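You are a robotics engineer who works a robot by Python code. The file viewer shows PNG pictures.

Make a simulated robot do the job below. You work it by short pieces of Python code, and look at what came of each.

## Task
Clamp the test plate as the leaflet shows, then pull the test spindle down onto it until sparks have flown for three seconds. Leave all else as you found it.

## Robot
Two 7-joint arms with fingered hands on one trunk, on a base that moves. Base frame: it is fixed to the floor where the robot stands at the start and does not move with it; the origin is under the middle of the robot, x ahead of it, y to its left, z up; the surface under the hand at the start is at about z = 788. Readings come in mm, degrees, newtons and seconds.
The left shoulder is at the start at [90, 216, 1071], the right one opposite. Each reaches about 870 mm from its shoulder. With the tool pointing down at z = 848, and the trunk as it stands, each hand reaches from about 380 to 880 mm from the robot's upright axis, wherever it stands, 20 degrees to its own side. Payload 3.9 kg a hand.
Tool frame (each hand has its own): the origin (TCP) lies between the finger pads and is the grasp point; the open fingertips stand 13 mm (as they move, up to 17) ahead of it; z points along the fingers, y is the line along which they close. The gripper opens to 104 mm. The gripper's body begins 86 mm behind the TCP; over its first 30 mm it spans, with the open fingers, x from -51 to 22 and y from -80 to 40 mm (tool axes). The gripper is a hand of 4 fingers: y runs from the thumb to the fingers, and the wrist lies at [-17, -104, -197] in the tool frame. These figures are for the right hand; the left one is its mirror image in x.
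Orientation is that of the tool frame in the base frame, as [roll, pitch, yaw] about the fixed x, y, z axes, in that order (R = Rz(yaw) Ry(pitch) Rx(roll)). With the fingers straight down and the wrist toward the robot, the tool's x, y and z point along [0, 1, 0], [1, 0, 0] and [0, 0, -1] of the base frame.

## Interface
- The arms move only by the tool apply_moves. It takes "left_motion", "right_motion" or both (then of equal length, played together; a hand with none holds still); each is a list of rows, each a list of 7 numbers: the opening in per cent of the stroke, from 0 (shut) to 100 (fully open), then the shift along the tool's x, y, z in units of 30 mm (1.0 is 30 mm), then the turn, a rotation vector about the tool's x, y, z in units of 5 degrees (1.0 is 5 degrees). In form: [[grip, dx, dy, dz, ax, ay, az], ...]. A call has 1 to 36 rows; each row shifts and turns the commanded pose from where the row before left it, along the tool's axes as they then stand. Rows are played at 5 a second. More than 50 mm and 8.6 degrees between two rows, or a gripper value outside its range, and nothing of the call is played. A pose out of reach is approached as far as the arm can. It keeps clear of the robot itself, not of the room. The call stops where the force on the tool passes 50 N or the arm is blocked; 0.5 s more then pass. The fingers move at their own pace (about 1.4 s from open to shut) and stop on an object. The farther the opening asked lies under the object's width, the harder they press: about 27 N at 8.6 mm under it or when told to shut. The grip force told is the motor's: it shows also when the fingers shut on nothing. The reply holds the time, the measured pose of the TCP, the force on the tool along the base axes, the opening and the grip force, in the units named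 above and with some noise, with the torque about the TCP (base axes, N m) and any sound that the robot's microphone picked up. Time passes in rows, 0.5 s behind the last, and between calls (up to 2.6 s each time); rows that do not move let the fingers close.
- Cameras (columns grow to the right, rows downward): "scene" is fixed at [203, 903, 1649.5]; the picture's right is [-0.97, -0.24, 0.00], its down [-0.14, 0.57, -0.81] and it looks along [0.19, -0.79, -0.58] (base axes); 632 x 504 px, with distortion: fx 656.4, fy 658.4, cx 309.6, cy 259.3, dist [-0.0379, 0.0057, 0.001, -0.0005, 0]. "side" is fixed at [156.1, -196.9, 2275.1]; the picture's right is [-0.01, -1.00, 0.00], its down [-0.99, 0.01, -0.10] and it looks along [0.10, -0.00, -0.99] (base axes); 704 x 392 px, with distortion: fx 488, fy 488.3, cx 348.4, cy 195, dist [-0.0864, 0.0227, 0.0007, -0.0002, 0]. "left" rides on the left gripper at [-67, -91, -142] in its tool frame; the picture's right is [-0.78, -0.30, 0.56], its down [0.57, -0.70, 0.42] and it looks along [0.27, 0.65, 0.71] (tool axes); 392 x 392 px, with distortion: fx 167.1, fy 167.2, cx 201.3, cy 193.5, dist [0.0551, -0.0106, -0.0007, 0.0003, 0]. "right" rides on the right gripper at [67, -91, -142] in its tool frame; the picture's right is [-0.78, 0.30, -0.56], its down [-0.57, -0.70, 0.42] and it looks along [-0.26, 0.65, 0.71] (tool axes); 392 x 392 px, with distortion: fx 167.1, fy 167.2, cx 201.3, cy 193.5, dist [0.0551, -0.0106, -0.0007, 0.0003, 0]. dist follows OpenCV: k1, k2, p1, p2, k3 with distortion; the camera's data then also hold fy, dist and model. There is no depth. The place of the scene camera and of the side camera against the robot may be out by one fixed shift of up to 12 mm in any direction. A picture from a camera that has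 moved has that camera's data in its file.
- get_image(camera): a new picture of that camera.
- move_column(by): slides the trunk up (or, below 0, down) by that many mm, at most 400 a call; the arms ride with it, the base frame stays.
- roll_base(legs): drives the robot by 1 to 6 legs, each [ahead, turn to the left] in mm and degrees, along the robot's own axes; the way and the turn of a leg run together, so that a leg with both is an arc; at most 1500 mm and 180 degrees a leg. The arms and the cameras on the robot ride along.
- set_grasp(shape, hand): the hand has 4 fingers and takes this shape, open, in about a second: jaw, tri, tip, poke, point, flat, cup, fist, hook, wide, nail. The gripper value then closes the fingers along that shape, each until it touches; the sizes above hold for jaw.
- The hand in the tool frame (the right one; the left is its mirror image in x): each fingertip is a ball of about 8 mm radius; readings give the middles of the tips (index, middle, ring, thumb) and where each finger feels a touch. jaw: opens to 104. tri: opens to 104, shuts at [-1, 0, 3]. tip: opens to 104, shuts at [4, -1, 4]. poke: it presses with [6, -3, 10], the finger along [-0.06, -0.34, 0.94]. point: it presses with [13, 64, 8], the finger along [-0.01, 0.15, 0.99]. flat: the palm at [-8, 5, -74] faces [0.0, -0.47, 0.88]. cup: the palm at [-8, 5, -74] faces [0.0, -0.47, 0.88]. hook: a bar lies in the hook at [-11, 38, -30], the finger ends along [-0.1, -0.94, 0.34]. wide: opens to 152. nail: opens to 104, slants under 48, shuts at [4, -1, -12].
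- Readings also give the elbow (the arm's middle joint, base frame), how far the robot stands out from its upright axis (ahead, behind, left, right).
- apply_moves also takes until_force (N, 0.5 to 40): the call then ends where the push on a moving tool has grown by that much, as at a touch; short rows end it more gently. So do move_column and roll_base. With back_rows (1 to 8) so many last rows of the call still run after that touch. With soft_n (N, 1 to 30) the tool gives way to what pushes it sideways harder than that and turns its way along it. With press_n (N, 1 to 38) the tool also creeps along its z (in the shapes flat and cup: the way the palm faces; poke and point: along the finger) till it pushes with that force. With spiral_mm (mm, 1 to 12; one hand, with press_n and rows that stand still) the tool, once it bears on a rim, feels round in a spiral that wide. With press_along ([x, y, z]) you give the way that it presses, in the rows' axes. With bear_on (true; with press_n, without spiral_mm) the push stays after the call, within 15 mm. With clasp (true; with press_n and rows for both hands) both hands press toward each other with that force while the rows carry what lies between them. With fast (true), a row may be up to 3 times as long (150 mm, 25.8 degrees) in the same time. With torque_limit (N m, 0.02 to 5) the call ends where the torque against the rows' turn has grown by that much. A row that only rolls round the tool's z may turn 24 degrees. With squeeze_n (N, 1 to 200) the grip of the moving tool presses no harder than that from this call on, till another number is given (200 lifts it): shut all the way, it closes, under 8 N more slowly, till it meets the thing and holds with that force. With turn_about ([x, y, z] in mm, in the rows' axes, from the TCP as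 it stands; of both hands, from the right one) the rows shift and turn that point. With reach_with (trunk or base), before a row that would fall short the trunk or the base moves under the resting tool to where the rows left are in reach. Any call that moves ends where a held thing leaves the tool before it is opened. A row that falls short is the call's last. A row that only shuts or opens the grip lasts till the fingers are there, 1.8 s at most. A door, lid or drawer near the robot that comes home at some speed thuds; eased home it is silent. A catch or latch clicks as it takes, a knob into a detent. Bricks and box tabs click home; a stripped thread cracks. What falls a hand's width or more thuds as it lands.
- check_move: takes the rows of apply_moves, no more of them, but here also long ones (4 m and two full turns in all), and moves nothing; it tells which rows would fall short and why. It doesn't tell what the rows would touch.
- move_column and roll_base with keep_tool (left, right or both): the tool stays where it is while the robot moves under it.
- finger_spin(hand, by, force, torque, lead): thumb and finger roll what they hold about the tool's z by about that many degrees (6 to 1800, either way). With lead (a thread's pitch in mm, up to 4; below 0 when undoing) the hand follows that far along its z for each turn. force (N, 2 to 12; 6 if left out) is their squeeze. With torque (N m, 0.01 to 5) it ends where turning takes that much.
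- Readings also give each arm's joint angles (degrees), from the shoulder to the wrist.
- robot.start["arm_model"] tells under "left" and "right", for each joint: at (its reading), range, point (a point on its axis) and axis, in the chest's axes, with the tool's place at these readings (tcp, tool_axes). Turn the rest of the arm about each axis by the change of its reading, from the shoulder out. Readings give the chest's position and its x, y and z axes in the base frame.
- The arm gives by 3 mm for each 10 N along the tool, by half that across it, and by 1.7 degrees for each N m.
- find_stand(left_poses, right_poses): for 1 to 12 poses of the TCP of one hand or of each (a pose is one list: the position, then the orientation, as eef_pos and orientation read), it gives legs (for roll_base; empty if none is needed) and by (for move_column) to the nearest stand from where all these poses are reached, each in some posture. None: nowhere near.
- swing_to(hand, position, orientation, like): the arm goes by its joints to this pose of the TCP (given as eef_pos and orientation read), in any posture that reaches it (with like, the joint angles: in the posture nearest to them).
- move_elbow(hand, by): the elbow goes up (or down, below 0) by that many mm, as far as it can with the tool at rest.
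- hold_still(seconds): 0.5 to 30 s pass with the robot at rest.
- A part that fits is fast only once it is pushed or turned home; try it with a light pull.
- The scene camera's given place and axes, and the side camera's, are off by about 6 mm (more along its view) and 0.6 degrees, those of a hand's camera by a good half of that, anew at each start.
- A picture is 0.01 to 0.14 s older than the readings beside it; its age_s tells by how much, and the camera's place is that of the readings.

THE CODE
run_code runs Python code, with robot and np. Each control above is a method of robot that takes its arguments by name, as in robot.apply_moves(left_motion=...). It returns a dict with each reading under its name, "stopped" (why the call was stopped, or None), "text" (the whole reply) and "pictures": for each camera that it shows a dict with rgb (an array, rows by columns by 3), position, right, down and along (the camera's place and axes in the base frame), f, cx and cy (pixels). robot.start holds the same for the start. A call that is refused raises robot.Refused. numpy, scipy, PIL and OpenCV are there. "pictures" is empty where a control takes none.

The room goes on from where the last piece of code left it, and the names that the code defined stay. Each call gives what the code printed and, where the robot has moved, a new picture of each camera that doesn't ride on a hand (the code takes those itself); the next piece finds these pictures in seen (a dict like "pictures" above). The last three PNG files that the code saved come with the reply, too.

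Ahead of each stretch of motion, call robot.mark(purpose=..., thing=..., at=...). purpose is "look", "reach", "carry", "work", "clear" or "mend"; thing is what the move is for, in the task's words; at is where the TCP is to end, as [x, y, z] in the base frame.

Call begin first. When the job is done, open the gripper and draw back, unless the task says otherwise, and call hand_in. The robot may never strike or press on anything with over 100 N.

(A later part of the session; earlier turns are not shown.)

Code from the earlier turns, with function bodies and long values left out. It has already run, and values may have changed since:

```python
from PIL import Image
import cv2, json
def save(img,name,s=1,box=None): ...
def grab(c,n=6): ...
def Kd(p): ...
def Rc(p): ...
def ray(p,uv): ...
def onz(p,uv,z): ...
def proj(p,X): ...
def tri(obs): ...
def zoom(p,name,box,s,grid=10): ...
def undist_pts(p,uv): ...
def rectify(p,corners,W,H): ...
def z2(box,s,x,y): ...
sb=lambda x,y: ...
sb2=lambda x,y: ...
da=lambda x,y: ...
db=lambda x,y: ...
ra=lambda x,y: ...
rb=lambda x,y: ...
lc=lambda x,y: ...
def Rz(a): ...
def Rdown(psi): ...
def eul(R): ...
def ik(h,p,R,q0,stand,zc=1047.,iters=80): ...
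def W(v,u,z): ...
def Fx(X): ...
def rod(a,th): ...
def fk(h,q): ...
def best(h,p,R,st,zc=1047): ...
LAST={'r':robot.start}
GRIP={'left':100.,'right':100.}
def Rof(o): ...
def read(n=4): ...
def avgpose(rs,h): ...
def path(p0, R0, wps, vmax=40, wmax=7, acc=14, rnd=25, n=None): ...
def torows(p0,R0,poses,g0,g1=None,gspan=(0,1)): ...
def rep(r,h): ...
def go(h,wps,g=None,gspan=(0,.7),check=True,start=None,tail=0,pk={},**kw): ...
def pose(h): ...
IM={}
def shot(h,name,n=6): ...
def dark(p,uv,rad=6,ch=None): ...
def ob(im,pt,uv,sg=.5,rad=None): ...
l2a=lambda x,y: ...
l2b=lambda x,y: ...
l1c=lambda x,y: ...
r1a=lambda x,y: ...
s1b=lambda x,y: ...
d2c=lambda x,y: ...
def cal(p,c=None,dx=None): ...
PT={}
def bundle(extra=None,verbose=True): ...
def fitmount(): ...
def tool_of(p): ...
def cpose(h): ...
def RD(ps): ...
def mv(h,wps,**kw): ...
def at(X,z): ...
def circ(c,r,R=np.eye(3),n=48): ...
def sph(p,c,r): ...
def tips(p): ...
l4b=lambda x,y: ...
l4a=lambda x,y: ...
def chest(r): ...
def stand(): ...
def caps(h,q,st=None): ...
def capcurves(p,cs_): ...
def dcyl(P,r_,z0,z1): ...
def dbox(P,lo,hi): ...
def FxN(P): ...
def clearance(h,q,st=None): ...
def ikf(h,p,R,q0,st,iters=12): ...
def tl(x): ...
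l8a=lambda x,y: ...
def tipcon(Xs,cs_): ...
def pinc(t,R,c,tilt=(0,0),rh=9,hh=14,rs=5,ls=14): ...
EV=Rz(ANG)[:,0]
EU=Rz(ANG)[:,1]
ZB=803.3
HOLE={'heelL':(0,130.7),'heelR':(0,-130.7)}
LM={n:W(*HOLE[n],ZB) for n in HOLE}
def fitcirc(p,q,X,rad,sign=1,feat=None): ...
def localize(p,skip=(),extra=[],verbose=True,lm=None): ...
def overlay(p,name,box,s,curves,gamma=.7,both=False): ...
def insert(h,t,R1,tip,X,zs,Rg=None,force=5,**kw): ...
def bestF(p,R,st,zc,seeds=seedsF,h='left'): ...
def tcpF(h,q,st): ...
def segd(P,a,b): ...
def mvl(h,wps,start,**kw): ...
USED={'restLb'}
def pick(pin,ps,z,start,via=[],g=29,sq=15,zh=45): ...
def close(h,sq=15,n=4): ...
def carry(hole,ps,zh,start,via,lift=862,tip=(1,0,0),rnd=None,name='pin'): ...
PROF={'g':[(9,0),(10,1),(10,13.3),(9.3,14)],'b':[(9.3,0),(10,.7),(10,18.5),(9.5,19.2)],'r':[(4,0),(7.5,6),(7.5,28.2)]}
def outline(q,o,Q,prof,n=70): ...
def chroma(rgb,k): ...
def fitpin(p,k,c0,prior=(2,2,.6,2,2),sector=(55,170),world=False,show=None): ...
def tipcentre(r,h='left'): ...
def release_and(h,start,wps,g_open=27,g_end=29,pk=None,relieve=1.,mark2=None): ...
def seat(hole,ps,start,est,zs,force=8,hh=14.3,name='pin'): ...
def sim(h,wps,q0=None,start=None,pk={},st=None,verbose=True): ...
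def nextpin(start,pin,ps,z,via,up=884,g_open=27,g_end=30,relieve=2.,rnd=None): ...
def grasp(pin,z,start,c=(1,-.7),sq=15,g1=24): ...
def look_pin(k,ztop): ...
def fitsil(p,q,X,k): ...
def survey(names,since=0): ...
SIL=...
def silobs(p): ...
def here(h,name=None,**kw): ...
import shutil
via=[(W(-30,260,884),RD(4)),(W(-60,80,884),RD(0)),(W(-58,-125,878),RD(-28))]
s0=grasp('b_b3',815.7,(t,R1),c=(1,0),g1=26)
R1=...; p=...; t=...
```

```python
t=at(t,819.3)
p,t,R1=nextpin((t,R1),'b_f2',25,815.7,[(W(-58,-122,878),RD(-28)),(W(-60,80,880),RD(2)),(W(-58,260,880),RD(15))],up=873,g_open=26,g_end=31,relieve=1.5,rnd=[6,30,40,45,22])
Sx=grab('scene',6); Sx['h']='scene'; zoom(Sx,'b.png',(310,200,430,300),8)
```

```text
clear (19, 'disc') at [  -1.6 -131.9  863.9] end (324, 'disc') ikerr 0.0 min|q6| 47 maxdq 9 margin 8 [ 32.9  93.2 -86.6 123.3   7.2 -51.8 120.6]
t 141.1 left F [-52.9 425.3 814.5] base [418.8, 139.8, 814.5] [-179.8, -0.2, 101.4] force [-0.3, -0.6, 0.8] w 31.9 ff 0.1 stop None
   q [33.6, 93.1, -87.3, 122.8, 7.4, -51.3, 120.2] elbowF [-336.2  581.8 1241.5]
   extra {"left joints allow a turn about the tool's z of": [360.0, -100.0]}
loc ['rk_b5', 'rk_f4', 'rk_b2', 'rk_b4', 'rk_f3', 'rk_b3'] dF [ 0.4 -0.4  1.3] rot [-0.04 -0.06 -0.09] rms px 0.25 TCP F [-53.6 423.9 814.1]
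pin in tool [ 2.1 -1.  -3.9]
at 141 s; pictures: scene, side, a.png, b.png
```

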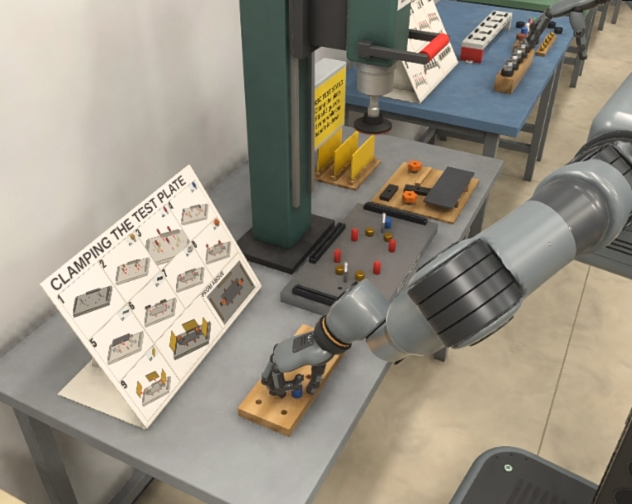

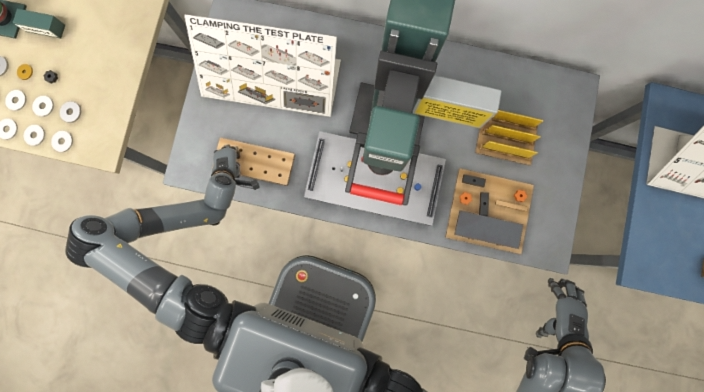

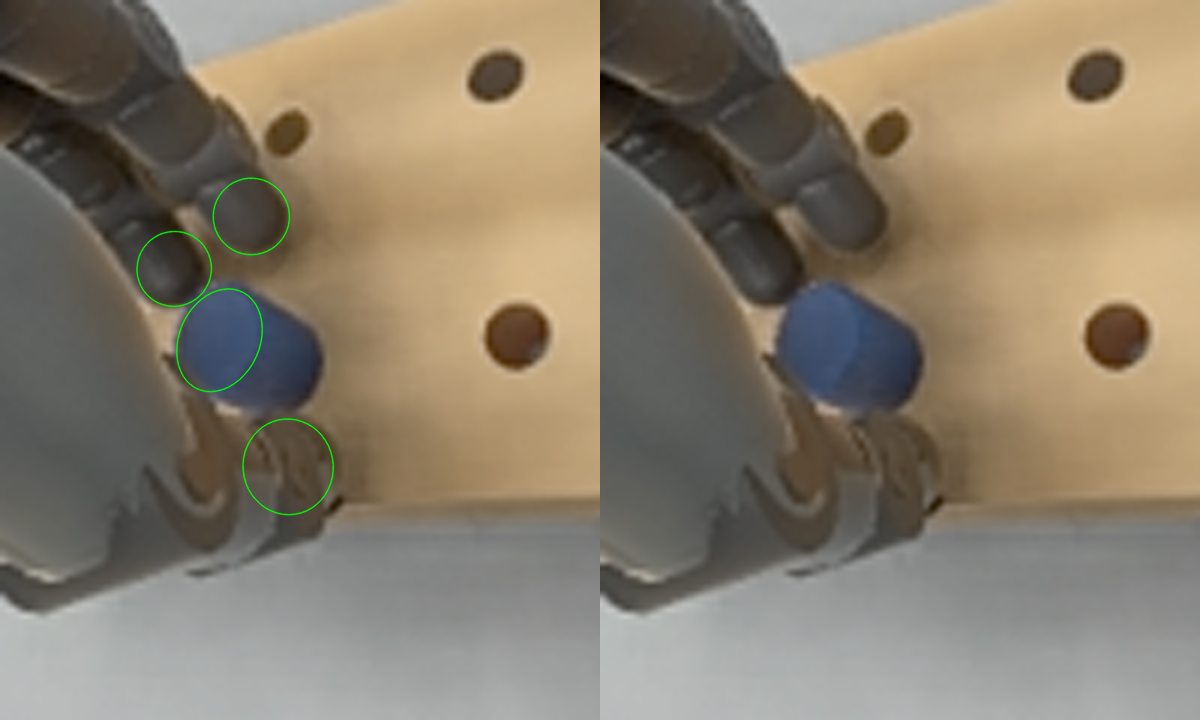

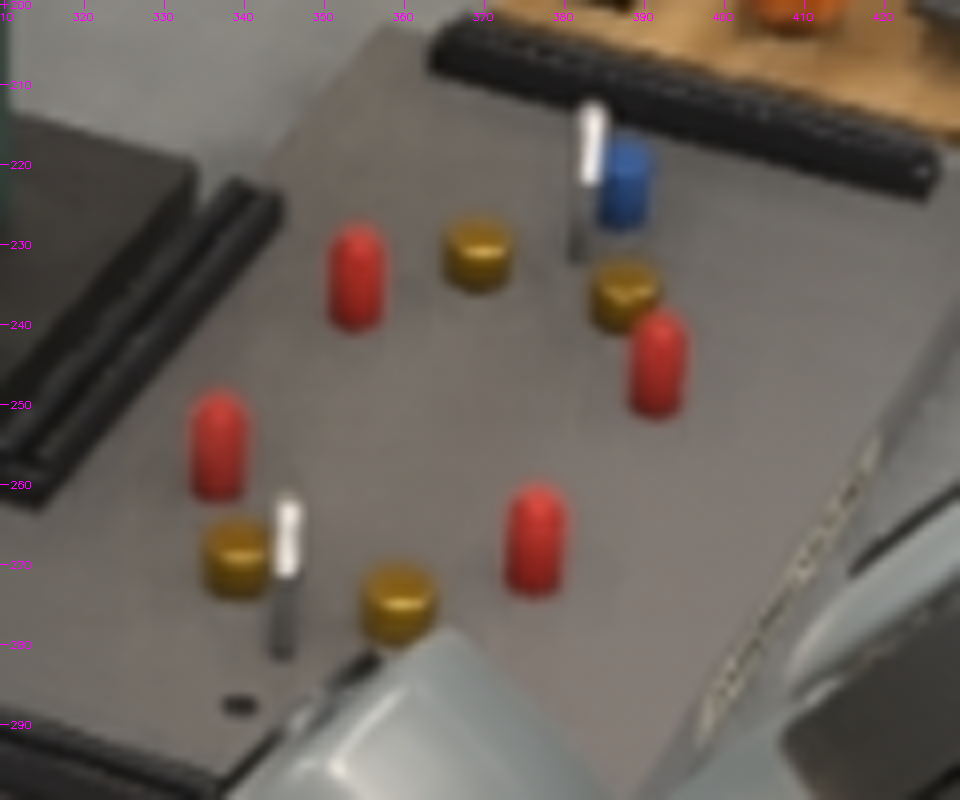

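```python
s0=grasp('b_f2',815.7,(t,R1),c=(1.3,-.7),g1=26)
via=[(W(-25,280,868),RD(25)),(W(0,131.5,868),RD(25))]
r=carry('heelL',25,842,s0,via,lift=858,name='blue heel pin',rnd=[20,45,14])
p,t,R1,est=look_pin('b',-2.4)
print('stud in tool',R1.T@(W(0,105.1,854.5)-t))
```

```text
t 143.3 left F [-54.4 425.5 815.9] base [417.4, 140.4, 815.9] [-179.9, -0.2, 101.4] force [0.6, -0.4, -0.5] w 12.6 ff 10.3 stop None
   q [33.5, 93.5, -87.3, 123.1, 7.4, -51.3, 120.3] elbowF [-339.2  581.5 1242.6]
   extra {'left_mean force': [1.56, -0.17, 0.28], 'left_touch': [[-4.9, 6.5, 4.2], [8.2, 4.8, 3.6], None, [1.5, -12.2, 2.5]], 'right_mean force': [-0.08, 0.32, -0.2], "left joints allow a turn about the tool's z of": [360.0, -100.0]}
[[-8.1, 11.0, 3.4], [11.3, 10.4, 3.2], [30.3, -7.3, -59.8], [-0.6, -18.0, 1.8]] (array([ 1.2, -1.7]), np.float64(16.038625955768058))
clear (66, 'disc') at [ -0.  131.8 859.9] end (74, 'disc') ikerr 0.0 min|q6| 52 maxdq 7 margin 13 [ 52.7  45.2 -84.1 110.1  24.4 -89.2 118.2]
t 146.5 left F [  2.5 129.3 842.7] base [403.6, -160.9, 842.7] [-179.9, 0.2, 102.0] force [0.4, 0.1, -0.5] w 12.0 ff 10.9 stop None
   q [54.9, 45.8, -86.3, 110.3, 25.9, -88.1, 120.1] elbowF [-184.7  428.  1132.8]
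   extra {'left_touch': [[-4.2, 6.3, 3.9], [8.0, 5.1, 3.5], None, [1.8, -11.9, 1.8]], "left joints allow a turn about the tool's z of": [360.0, -70.0]}
[[-8.1, 9.5, 4.0], [11.3, 10.4, 3.2], [29.5, -4.3, -63.7], [0.4, -17.9, 3.5]] (74, 'disc')
loc ['s_restLf', 's_restLb'] dF [0.4 0.  0.1] rot [-0.    0.   -0.02] rms px 0.06 TCP F [  1.2 128.7 841.9]
pin top [ 3.1 -1.1 -2.4] tilt [0. 0.] tip [ 3.1 -1.1 30.9] n 39 rms 0.51 grow -0.52
tips [ 2.2 -1.9] 15.667737498999967 est [ 2.8 -2.2]
stud in tool [-20.9 -11.2 -12.6]
at 147 s; pictures: scene, side, a.png
```

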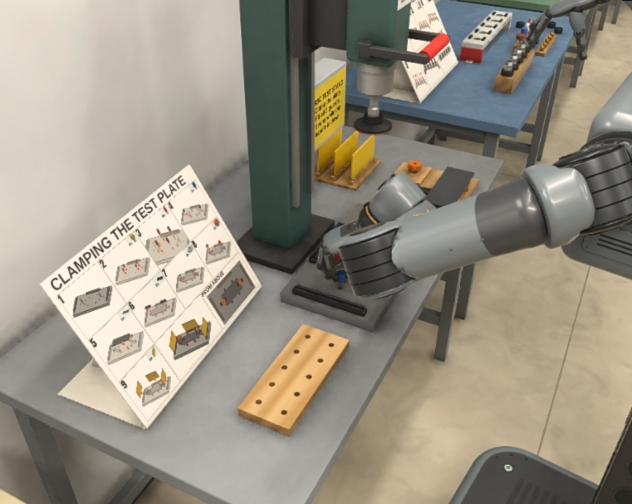

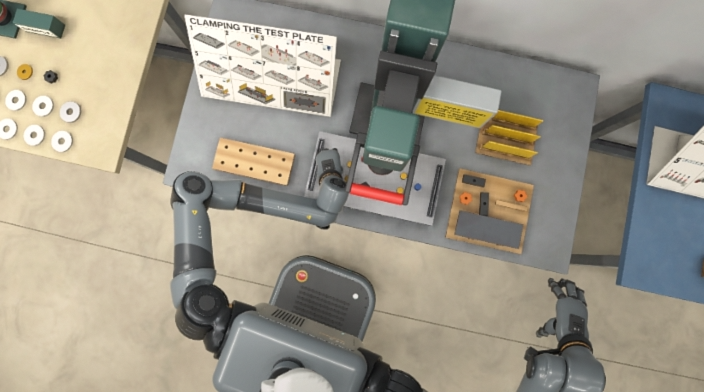

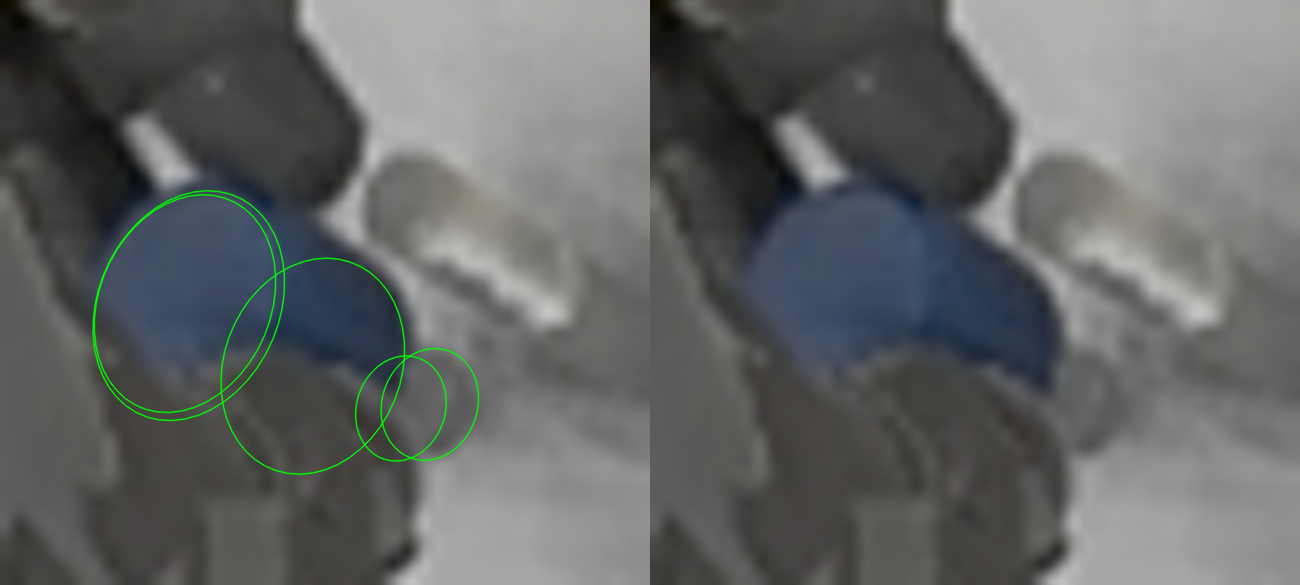

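```python
p,t,R1=seat('heelL',25,(t,R1),(2.0,-1.9),[839.5,837,834,830,826,821,817],hh=19.3,name='blue heel pin',force=8)
```

```text
t 148.1 left F [  4.1 132.  837.8] base [405.7, -158.7, 837.8] [-179.9, 0.1, 101.4] force [0.7, 0.7, -0.4] w 12.3 ff 15.1 stop stopped in row 6 (left hand): the force on the tool changed by as much as was asked; the commanded pose now lies on the row's line, as far along as the tool got
   q [54.3, 45.8, -86.3, 109.4, 25.2, -87.0, 119.4] elbowF [-186.6  427.9 1129.8]
   extra {'left_touch': [[-5.0, 5.2, 2.9], [8.3, 5.3, 2.7], None, [1.0, -11.7, 1.4]], "left joints allow a turn about the tool's z of": [360.0, -70.0], 'stopped in row 6 (left hand)': "the force on the tool changed by as much as was asked; the commanded pose now lies on the row's line, as far along as the tool got"}
  cam-TCP [  3.1 131.3 837. ] [[-8.7, 10.6, 2.9], [11.2, 8.9, 3.0], [29.5, -4.3, -63.7], [-1.4, -17.7, 2.4]] [0.0, -0.01, 0.01]
loc ['s_restLf', 's_restLb'] dF [ 0.4 -0.7 -0.4] rot [ 0.01  0.01 -0.  ] rms px 0.09 TCP F [  3.6 130.6 836.6]
seated top in tool [ 1.7 -3.2 14. ]
at 148 s; pictures: scene, side, a.png
```

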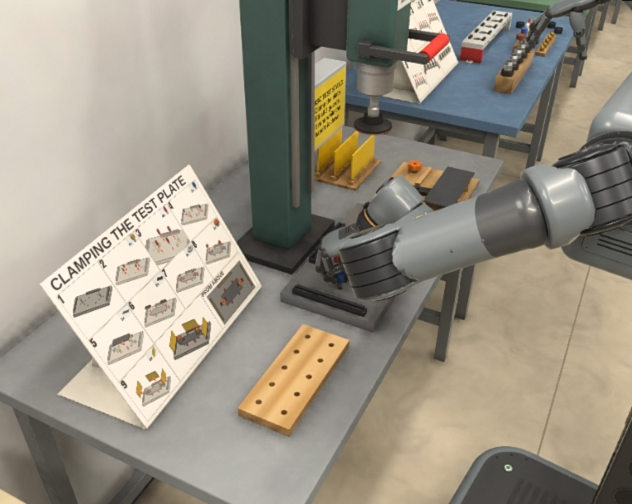

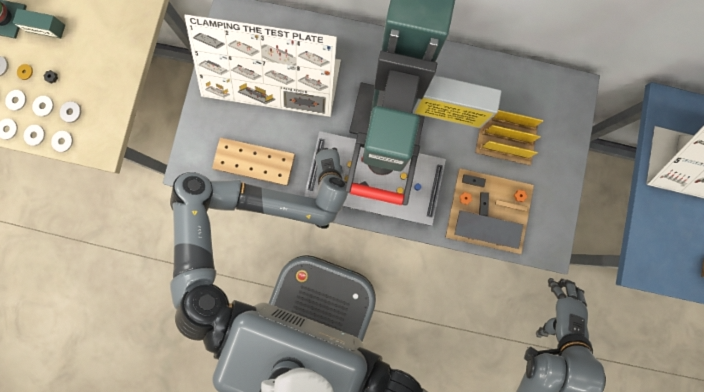

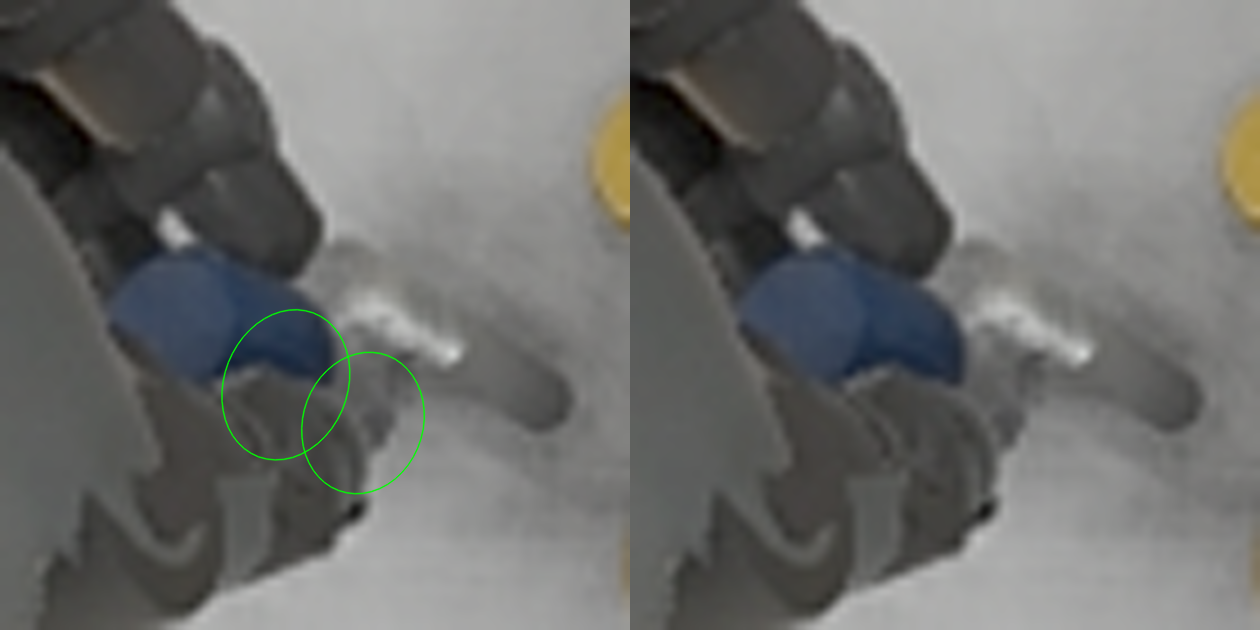

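```python
USED.discard('heelL')
pb=[v for k,v in IM.items()][-2]
fitpin(pb,'b',(2,-1.9,-2.4),prior=(2,2,.3,3,3)); fitpin(p,'b',(2,-1.9,-5.5),prior=(1,1,2,3,3))
def bright(p,box,s,cur):
    a=overlay(p,None,box,s,cur,.6); b=p['rgb'][box[1]:box[3],box[0]:box[2]].astype(float); lo,hi=np.percentile(b,[2,99]); b=np.clip((b-lo)/(hi-lo),0,1)**.8*255
    return np.hstack([a,cv2.resize(b.astype(np.uint8),None,fx=s,fy=s,interpolation=cv2.INTER_CUBIC)])
o=t+R1@[2,-1.9,-5.5]
Image.fromarray(bright(p,(183,208,228,248),15,[circ(o,9.3,R1),circ(o+R1[:,2]*19.3,9.3,R1),circ(o+R1[:,2]*34.8,4.6,R1),circ(LM['heelL'],5.2)])).save('a.png')
Sx=grab('scene',8); Sx['h']='scene'
Image.fromarray(bright(Sx,(324,262,356,296),19,[circ(o,9.3,R1),circ(o+R1[:,2]*19.3,9.3,R1),circ(o+R1[:,2]*34.8,4.6,R1),circ(LM['heelL'],5.2)])).save('b.png')
```

```text
pin top [ 2.1 -1.4 -2.4] tilt [1.4 4.2] tip [ 4.5 -2.2 30.8] n 36 rms 0.40 grow -0.40
pin top [ 2.7 -2.3 -8.9] tilt [ 0.1 -1.3] tip [ 1.9 -2.3 24.4] n 37 rms 0.34 grow -0.34
at 148 s; pictures: a.png, b.png
```

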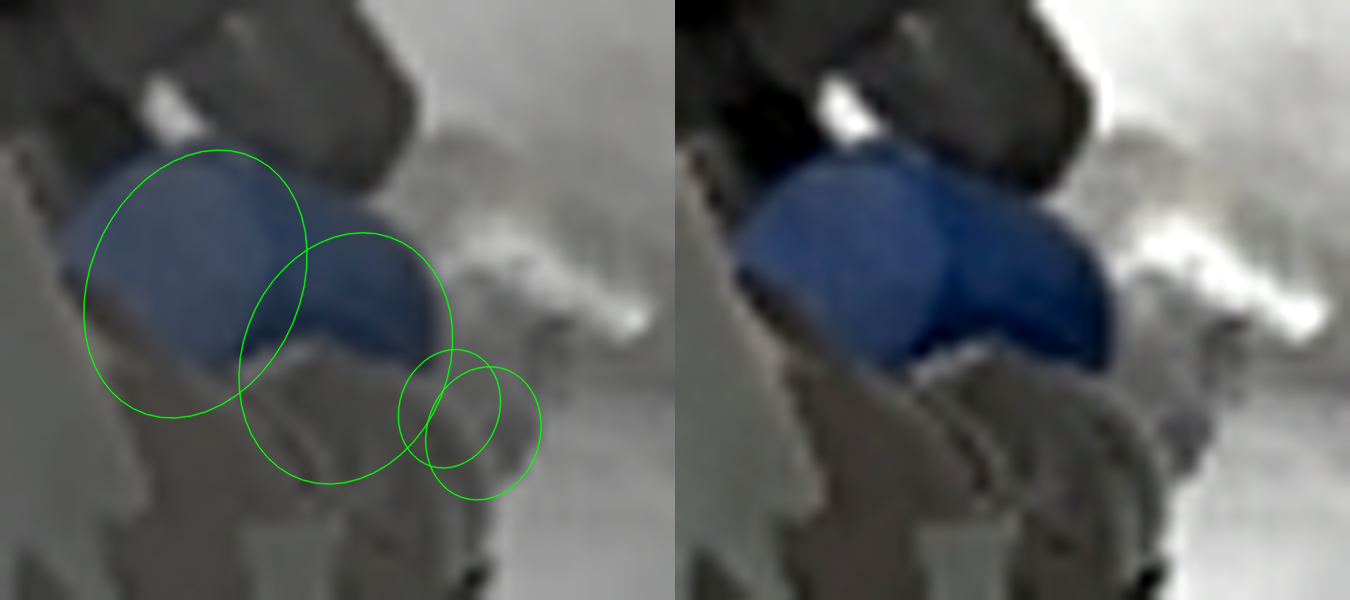

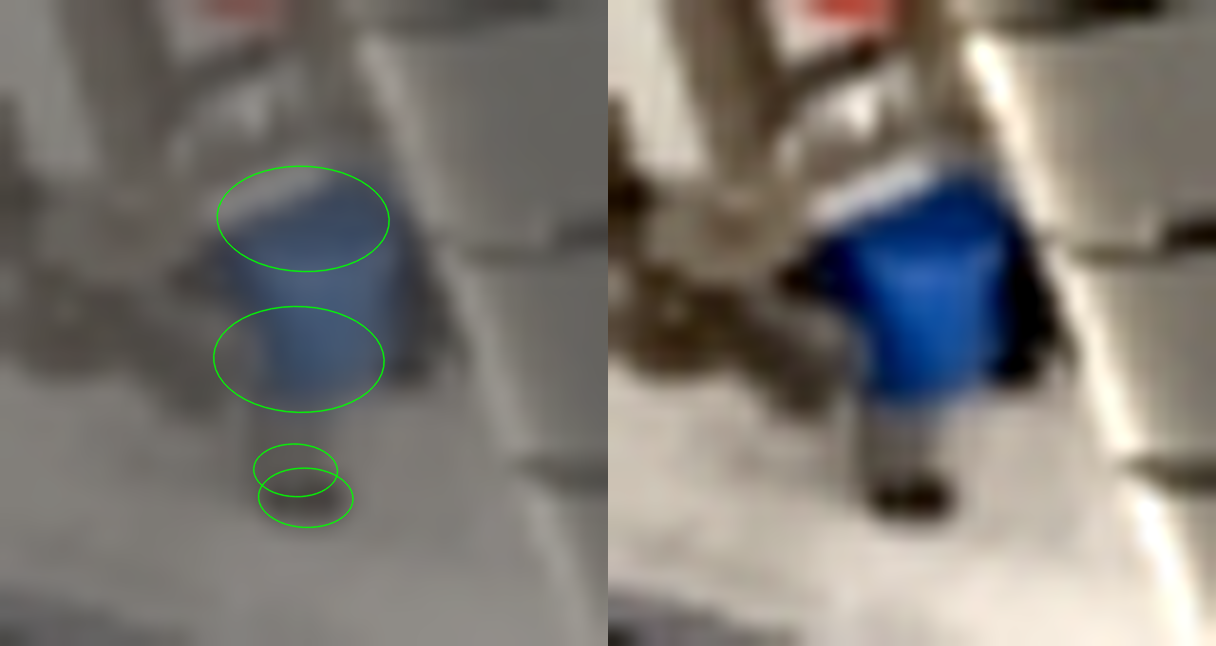

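```python
robot.mark(purpose='mend',thing='blue heel pin into the left heel hole',at=list(at(LM['heelL'],815.5)))
g=t+EV*-1.4+EU*.1
rows=torows(t,R1,[(at(g,z),R1) for z in (835.5,833,831,829,826,823,820,817,814.5)],0)
r=robot.apply_moves(left_motion=rows,until_force=3.5,squeeze_n=22); rep(r,'left')
USED.add('heelL'); p,t,R1=here('left'); print(R1.T@(at(LM['heelL'],ZB+19.3)-t))
overlay(p,'a.png',(175,190,245,260),9,[circ(at(LM['heelL'],ZB+h_),9.3) for h_ in (0,19.3)],.6,True)
```

```text
t 150.6 left F [  2.9 132.1 817.7] base [404.6, -158.3, 817.7] [-179.9, 0.2, 101.4] force [0.0, -0.8, 0.8] w 10.5 ff 18.9 stop stopped in row 9 (left hand): the force on the tool changed by as much as was asked; the commanded pose now lies on the row's line, as far along as the tool got
   q [52.8, 44.5, -87.3, 107.0, 23.2, -85.4, 120.1] elbowF [-191.   423.2 1122. ]
   extra {'left_touch': [[-5.0, 5.1, 4.8], [7.5, 4.8, 2.7], None, [0.7, -12.1, 3.6]], "left joints allow a turn about the tool's z of": [360.0, -70.0], 'stopped in row 9 (left hand)': "the force on the tool changed by as much as was asked; the commanded pose now lies on the row's line, as far along as the tool got"}
loc ['s_restLf', 's_restLb'] dF [-0.3  0.4 -0.1] rot [ 0.01  0.01 -0.02] rms px 0.05 TCP F [  1.6 130.6 817.4]
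[ 0.8 -1.4 -5.2]
at 151 s; pictures: scene, side, a.png
```

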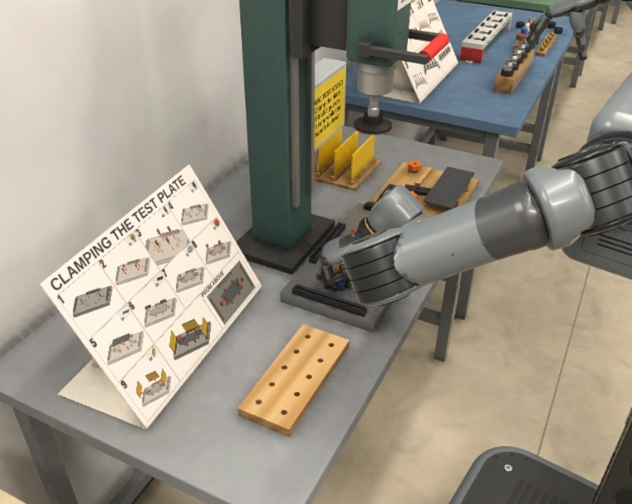

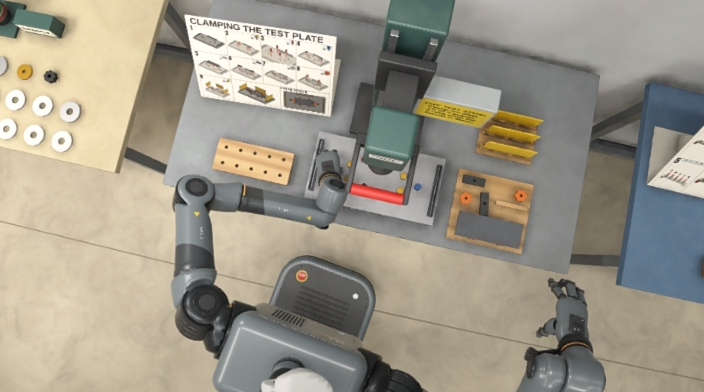

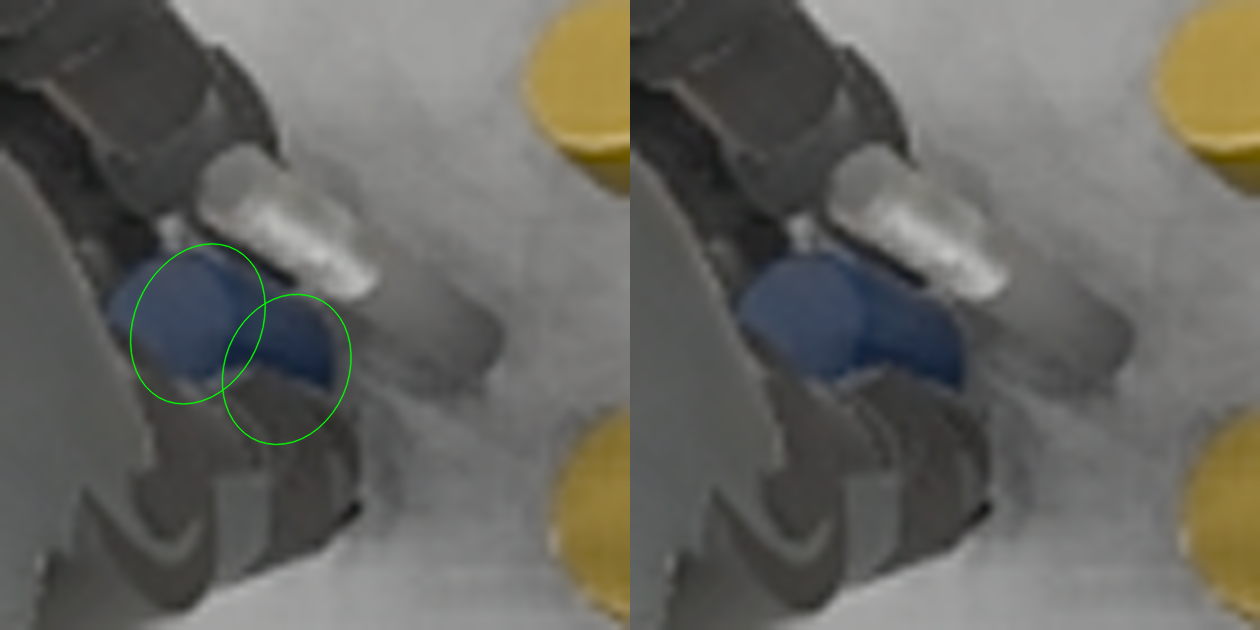

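```python
robot.mark(purpose='clear',thing='blue heel pin',at=list(W(-20,200,890)))
r=release_and('left',(t,R1),[(at(t,874),R1),(W(-20,205,890),RD(5))],27,27,pk=dict(acc=9,rnd=[10]),relieve=1)
p,t,R1=here('left'); save(p,'a.png',3)
survey(HOLE.keys(),since=len(IM)-16)
```

```text
clear (67, 'disc') at [  1.6 130.6 855.9] end (135, 'disc') ikerr 0.0 min|q6| 71 maxdq 7 margin 15 [ 51.9  71.2 -85.  129.2  21.1 -70.8 102.3]
t 153.2 left F [-18.5 207.5 888.7] base [401.4, -80.0, 888.7] [179.9, -0.1, 81.8] force [0.3, -0.9, 0.1] w 29.3 ff 0.1 stop None
   q [51.9, 71.2, -85.4, 128.9, 20.9, -70.6, 102.5] elbowF [-240.3  524.4 1197.3]
   extra {"left joints allow a turn about the tool's z of": [60.0, -80.0]}
loc ['s_restLf', 's_restLb'] dF [-1.   0.  -0.3] rot [ 0.03  0.02 -0.06] rms px 0.07 TCP F [-20.2 206.3 888.6]
heelL [('x50', array([0.1, 1. ]))]
restLb [('x35', array([0.6, 0.5])), ('x47', array([0.6, 0.7])), ('x48', array([0.8, 0.7])), ('x49', array([0.7, 0.7])), ('x50', array([0.8, 0.7]))]
    tri [ 0.8  0.7 -0.1]
pinLb [('x44', array([0.3, 0.9])), ('x47', array([-0. ,  0.6])), ('x48', array([0.2, 0.5])), ('x49', array([0.3, 0.6])), ('x50', array([0.3, 0.5]))]
    tri [-0.   0.6  0.3]
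restLf [('x35', array([ 0. , -0.2])), ('x37', array([0.2, 0.1])), ('x38', array([ 0.2, -0. ])), ('x39', array([ 0.3, -0.2])), ('x47', array([-0. , -0.2])), ('x48', array([-0.1, -0.1])), ('x49', array([-0. , -0.2])), ('x50', array([ 0. , -0.2]))]
    tri [ 0.  -0.2  0.2]
pinLf [('x47', array([-0.7,  0.5])), ('x48', array([-0.7,  0.5])), ('x49', array([-0.6,  0.4]))]
    tri [-0.8  0.1  3.7]
restRb [('x35', array([ 0.5, -0.3])), ('x37', array([ 0.6, -0.4])), ('x38', array([ 0.6, -0.3])), ('x39', array([ 0.4, -0.3])), ('x41', array([ 0.7, -0.3])), ('x42', array([ 0.7, -0.3])), ('x44', array([ 0.6, -0.5]))]
    tri [ 0.6 -0.3 -0.1]
pinRb [('x35', array([-0.4, -0.3])), ('x41', array([ 0.6, -0.3])), ('x42', array([ 1.1, -0.4])), ('x44', array([-0. , -0.2])), ('x45', array([-0.1, -0.2]))]
    tri [-0.4 -0.3  0.5]
restRf [('x37', array([0.5, 0.3])), ('x38', array([0.5, 0.5])), ('x39', array([0.4, 0.3])), ('x41', array([0.5, 0.5])), ('x42', array([0.5, 0.5])), ('x44', array([0.5, 0.6])), ('x45', array([0.5, 0.5]))]
    tri [ 0.5  0.5 -0. ]
pinRf [('x41', array([0.6, 0.4])), ('x42', array([0.8, 0.5])), ('x44', array([0.4, 0.6])), ('x45', array([0.6, 0.4]))]
    tri [0.5 0.5 0.1]
at 153 s; pictures: scene, side, a.png
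```

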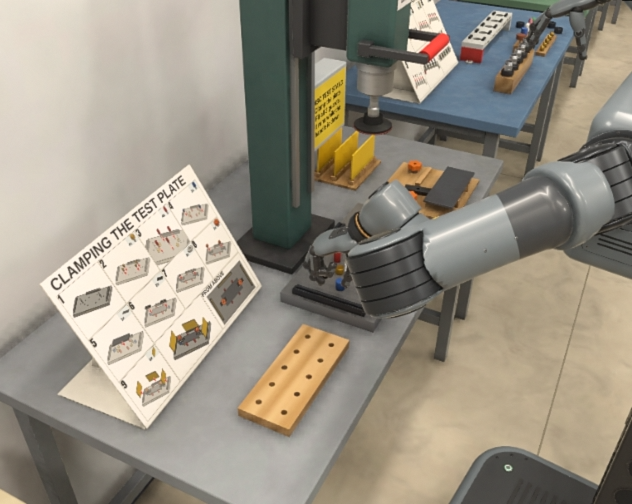

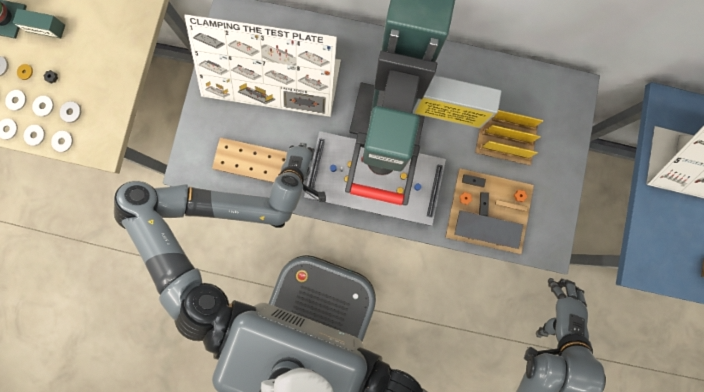

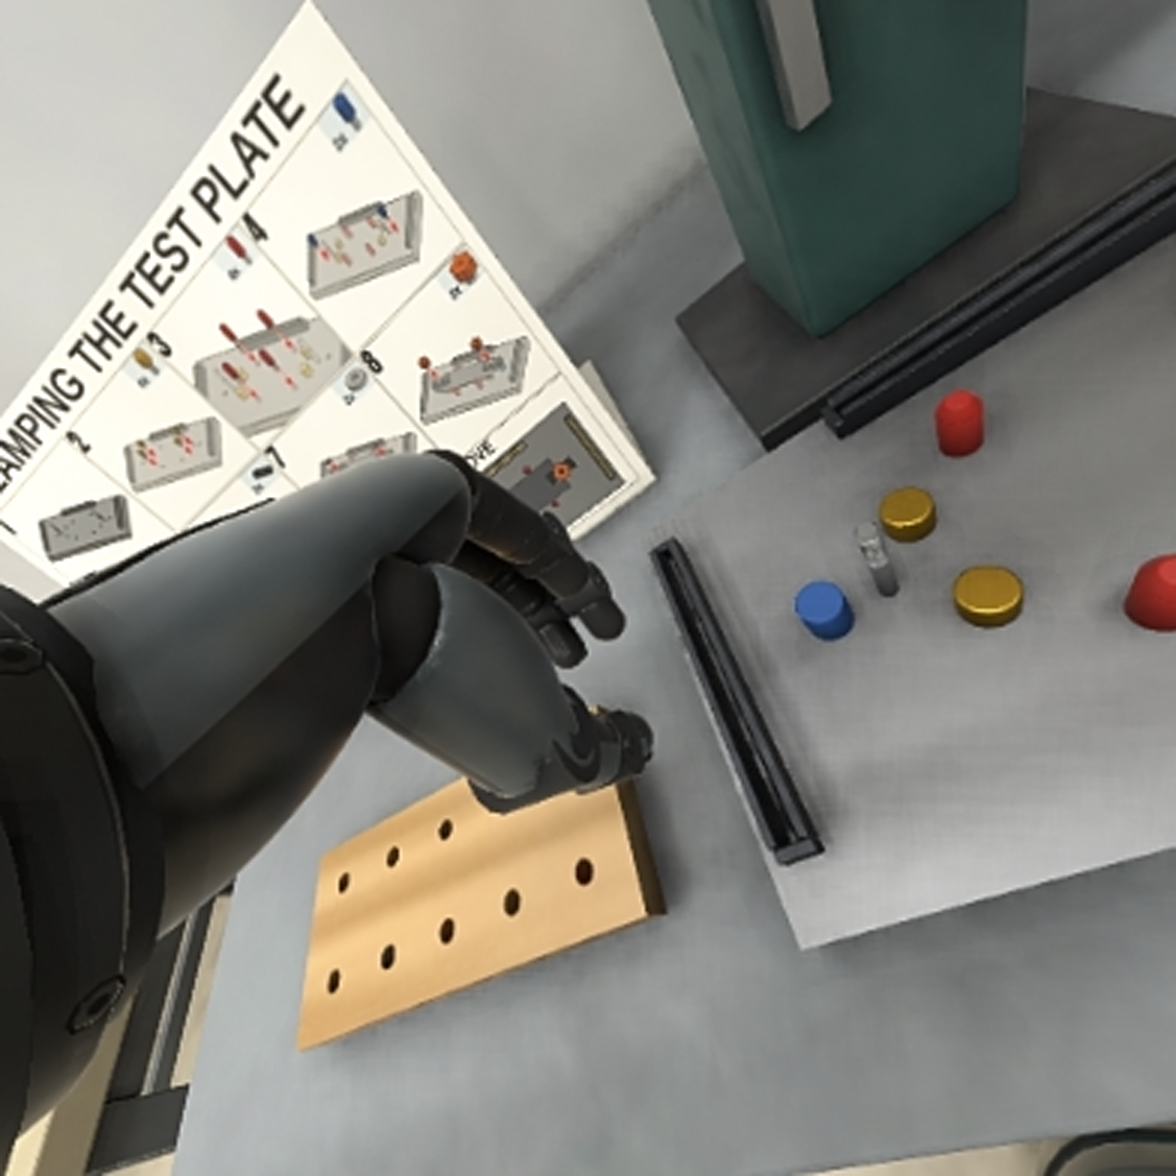

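```python
SIL.update({n:(W(HOLE[n][0]+d[0],HOLE[n][1]+d[1],ZB+28.2),'r') for n,d in dict(pinLb=(.2,.6),pinLf=(-.65,.5),pinRb=(0,-.25),pinRf=(.6,.5)).items()})
for n in ('plate_bl','plate_fl','plate_br','plate_fr','knob1','knob2','strap1','strap2','g1topL','g1topR','g2topL','g2topR','g3topR','handleL','handleR'): print(n,Fx(PT[n]))
PC=np.mean([PT[n] for n in('plate_bl','plate_fl','plate_br','plate_fr')],0); print(Fx(PC))
q=sim('right',[(at(PC,900),RD(0))]); q1=sim('right',[(at(PC,812),RD(0))],q0=q,start=(at(PC,900),RD(0)))
q2=sim('right',[(at(PC,875),RD(0)),(W(-70,0,875),RD(0)),(W(0,0,870),RD(0)),(W(0,0,821),RD(0))],q0=q1,start=(at(PC,812),RD(0)))
for ps in (0,30): sim('right',[(W(0,0,875),RD(0)),(W(0,105,875),RD(ps)),(W(0,105,835),RD(ps))],q0=q2,start=(W(0,0,821),RD(0)))
print(LAST['r']['left_joint angles'])
sim('left',[(W(-30,340,900),RD(-12))])
```

```text
plate_bl [ -41.9 -269.9  812.2]
plate_fl [-116.4 -269.8  812.2]
plate_br [ -42.1 -469.   812.2]
plate_fr [-116.1 -469.1  812.2]
knob1 [  -0.9 -282.1  812.3]
knob2 [  44.  -446.4  812.2]
strap1 [  60.4 -299.5  798. ]
strap2 [  -2.1 -344.4  798. ]
g1topL [ 170.4 -304.7  871.3]
g1topR [ 169.9 -453.7  872.6]
g2topL [ 220.9 -305.5  870.9]
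g2topR [ 219.8 -453.1  870.7]
g3topR [ 269.3 -453.4  874. ]
handleL [-108.    52.9 1287.8]
handleR [-108.1  -55.9 1288.5]
[ -79.1 -369.5  812.2]
clear (271, 'handle') at [-130.6 -389.1  978.6] end (281, 'handle') ikerr 0.0 min|q6| 54 maxdq 9 margin 11 [ -7.7  62.7  -5.1 114.6  49.8 -54.4  17.4]
clear (282, 'sign') at [ -79.1 -369.5  892.7] end (283, 'sign') ikerr 0.0 min|q6| 46 maxdq 4 margin 30 [ -6.1  55.5 -13.7 104.6  42.6 -45.7  14.5]
clear (43, 'disc') at [ -0.4   0.  850.6] end (65, 'disc') ikerr 0.0 min|q6| 46 maxdq 8 margin 19 [ 21.   21.2 -49.7  99.    1.2 -70.6  51.9]
clear (26, 'disc') at [ -0.   45.5 875. ] end (71, 'disc') ikerr 0.0 min|q6| 72 maxdq 5 margin 32 [ 28.5   9.  -56.9  90.1  -2.8 -76.1  59.5]
clear (13, 'disc') at [ -0.   83.8 875. ] end (44, 'disc') ikerr 0.0 min|q6| 63 maxdq 5 margin 38 [ 31.2  17.6 -56.   94.9  18.  -62.6  29.9]
[51.9, 71.2, -85.4, 128.9, 20.9, -70.6, 102.5]
clear (141, 'disc') at [-19.8 212.5 889.4] end (275, 'disc') ikerr 0.0 min|q6| 33 maxdq 9 margin 12 [ 45.6 100.2 -86.8 131.3  18.3 -33.2  84.3]
at 153 s; pictures: none, as the robot has not moved
```

```python
robot.mark(purpose='reach',thing='test plate',at=list(at(PC,812)))
r=robot.set_grasp(shape='tri',hand='right'); LAST['r']=r
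sR=cpose('right'); sL=(t,R1)
pr=path(*sR,[(at(PC,930)-EV*15,RD(0)),(at(PC,885),RD(0))],acc=10,rnd=40); pl=path(*sL,[(W(-25,330,900),RD(-5))],n=len(pr))
r=robot.apply_moves(right_motion=torows(*sR,pr,100,90),left_motion=torows(*sL,pl,27)); GRIP['right']=90; rep(r,'right'); rep(r,'left'); print(r['right_fingertips'])
p=shot('right','r2',8); save(p,'a.png',3); zoom(p,'b.png',(60,130,290,392),5)
pl_=here('left')[0]; save(pl_,'c.png',3)
```

```text
t 157.1 right F [ -77.8 -369.6  886.4] base [209.0, -627.3, 886.4] [-179.9, 0.1, 76.4] force [-0.6, -0.2, -0.7] w 93.3 ff 0.2 stop None
   q [-7.0, 60.6, -6.0, 113.3, 48.3, -54.5, 16.6] elbowF [-531.6 -382.9 1089. ]
   extra {"left joints allow a turn about the tool's z of": [30.0, -110.0], "right joints allow a turn about the tool's z of": [100.0, -190.0]}
t 157.1 left F [-22.9 330.5 903.2] base [425.8, 40.7, 903.2] [179.9, -0.2, 71.4] force [0.6, 0.0, 0.6] w 29.3 ff 0.0 stop None
   q [45.3, 97.3, -83.9, 132.3, 20.0, -41.9, 89.2] elbowF [-330.9  578.8 1271.1]
   extra {"left joints allow a turn about the tool's z of": [30.0, -110.0], "right joints allow a turn about the tool's z of": [100.0, -190.0]}
[[12.6, 54.5, 4.4], [-11.4, 55.6, 3.8], [-29.9, -7.0, -54.5], [0.0, -56.0, 3.4]]
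loc ['rk_b5', 'rk_f4', 'rk_b2', 'rk_f1', 'rk_f5', 'rk_b4', 'rk_f3', 'rk_b1', 'rk_f2'] dF [-0.7  0.7 -0.7] rot [-0.05  0.01  0.02] rms px 0.13 TCP F [-24.1 329.3 901.9]
at 157 s; pictures: scene, side, a.png, b.png, c.png
```

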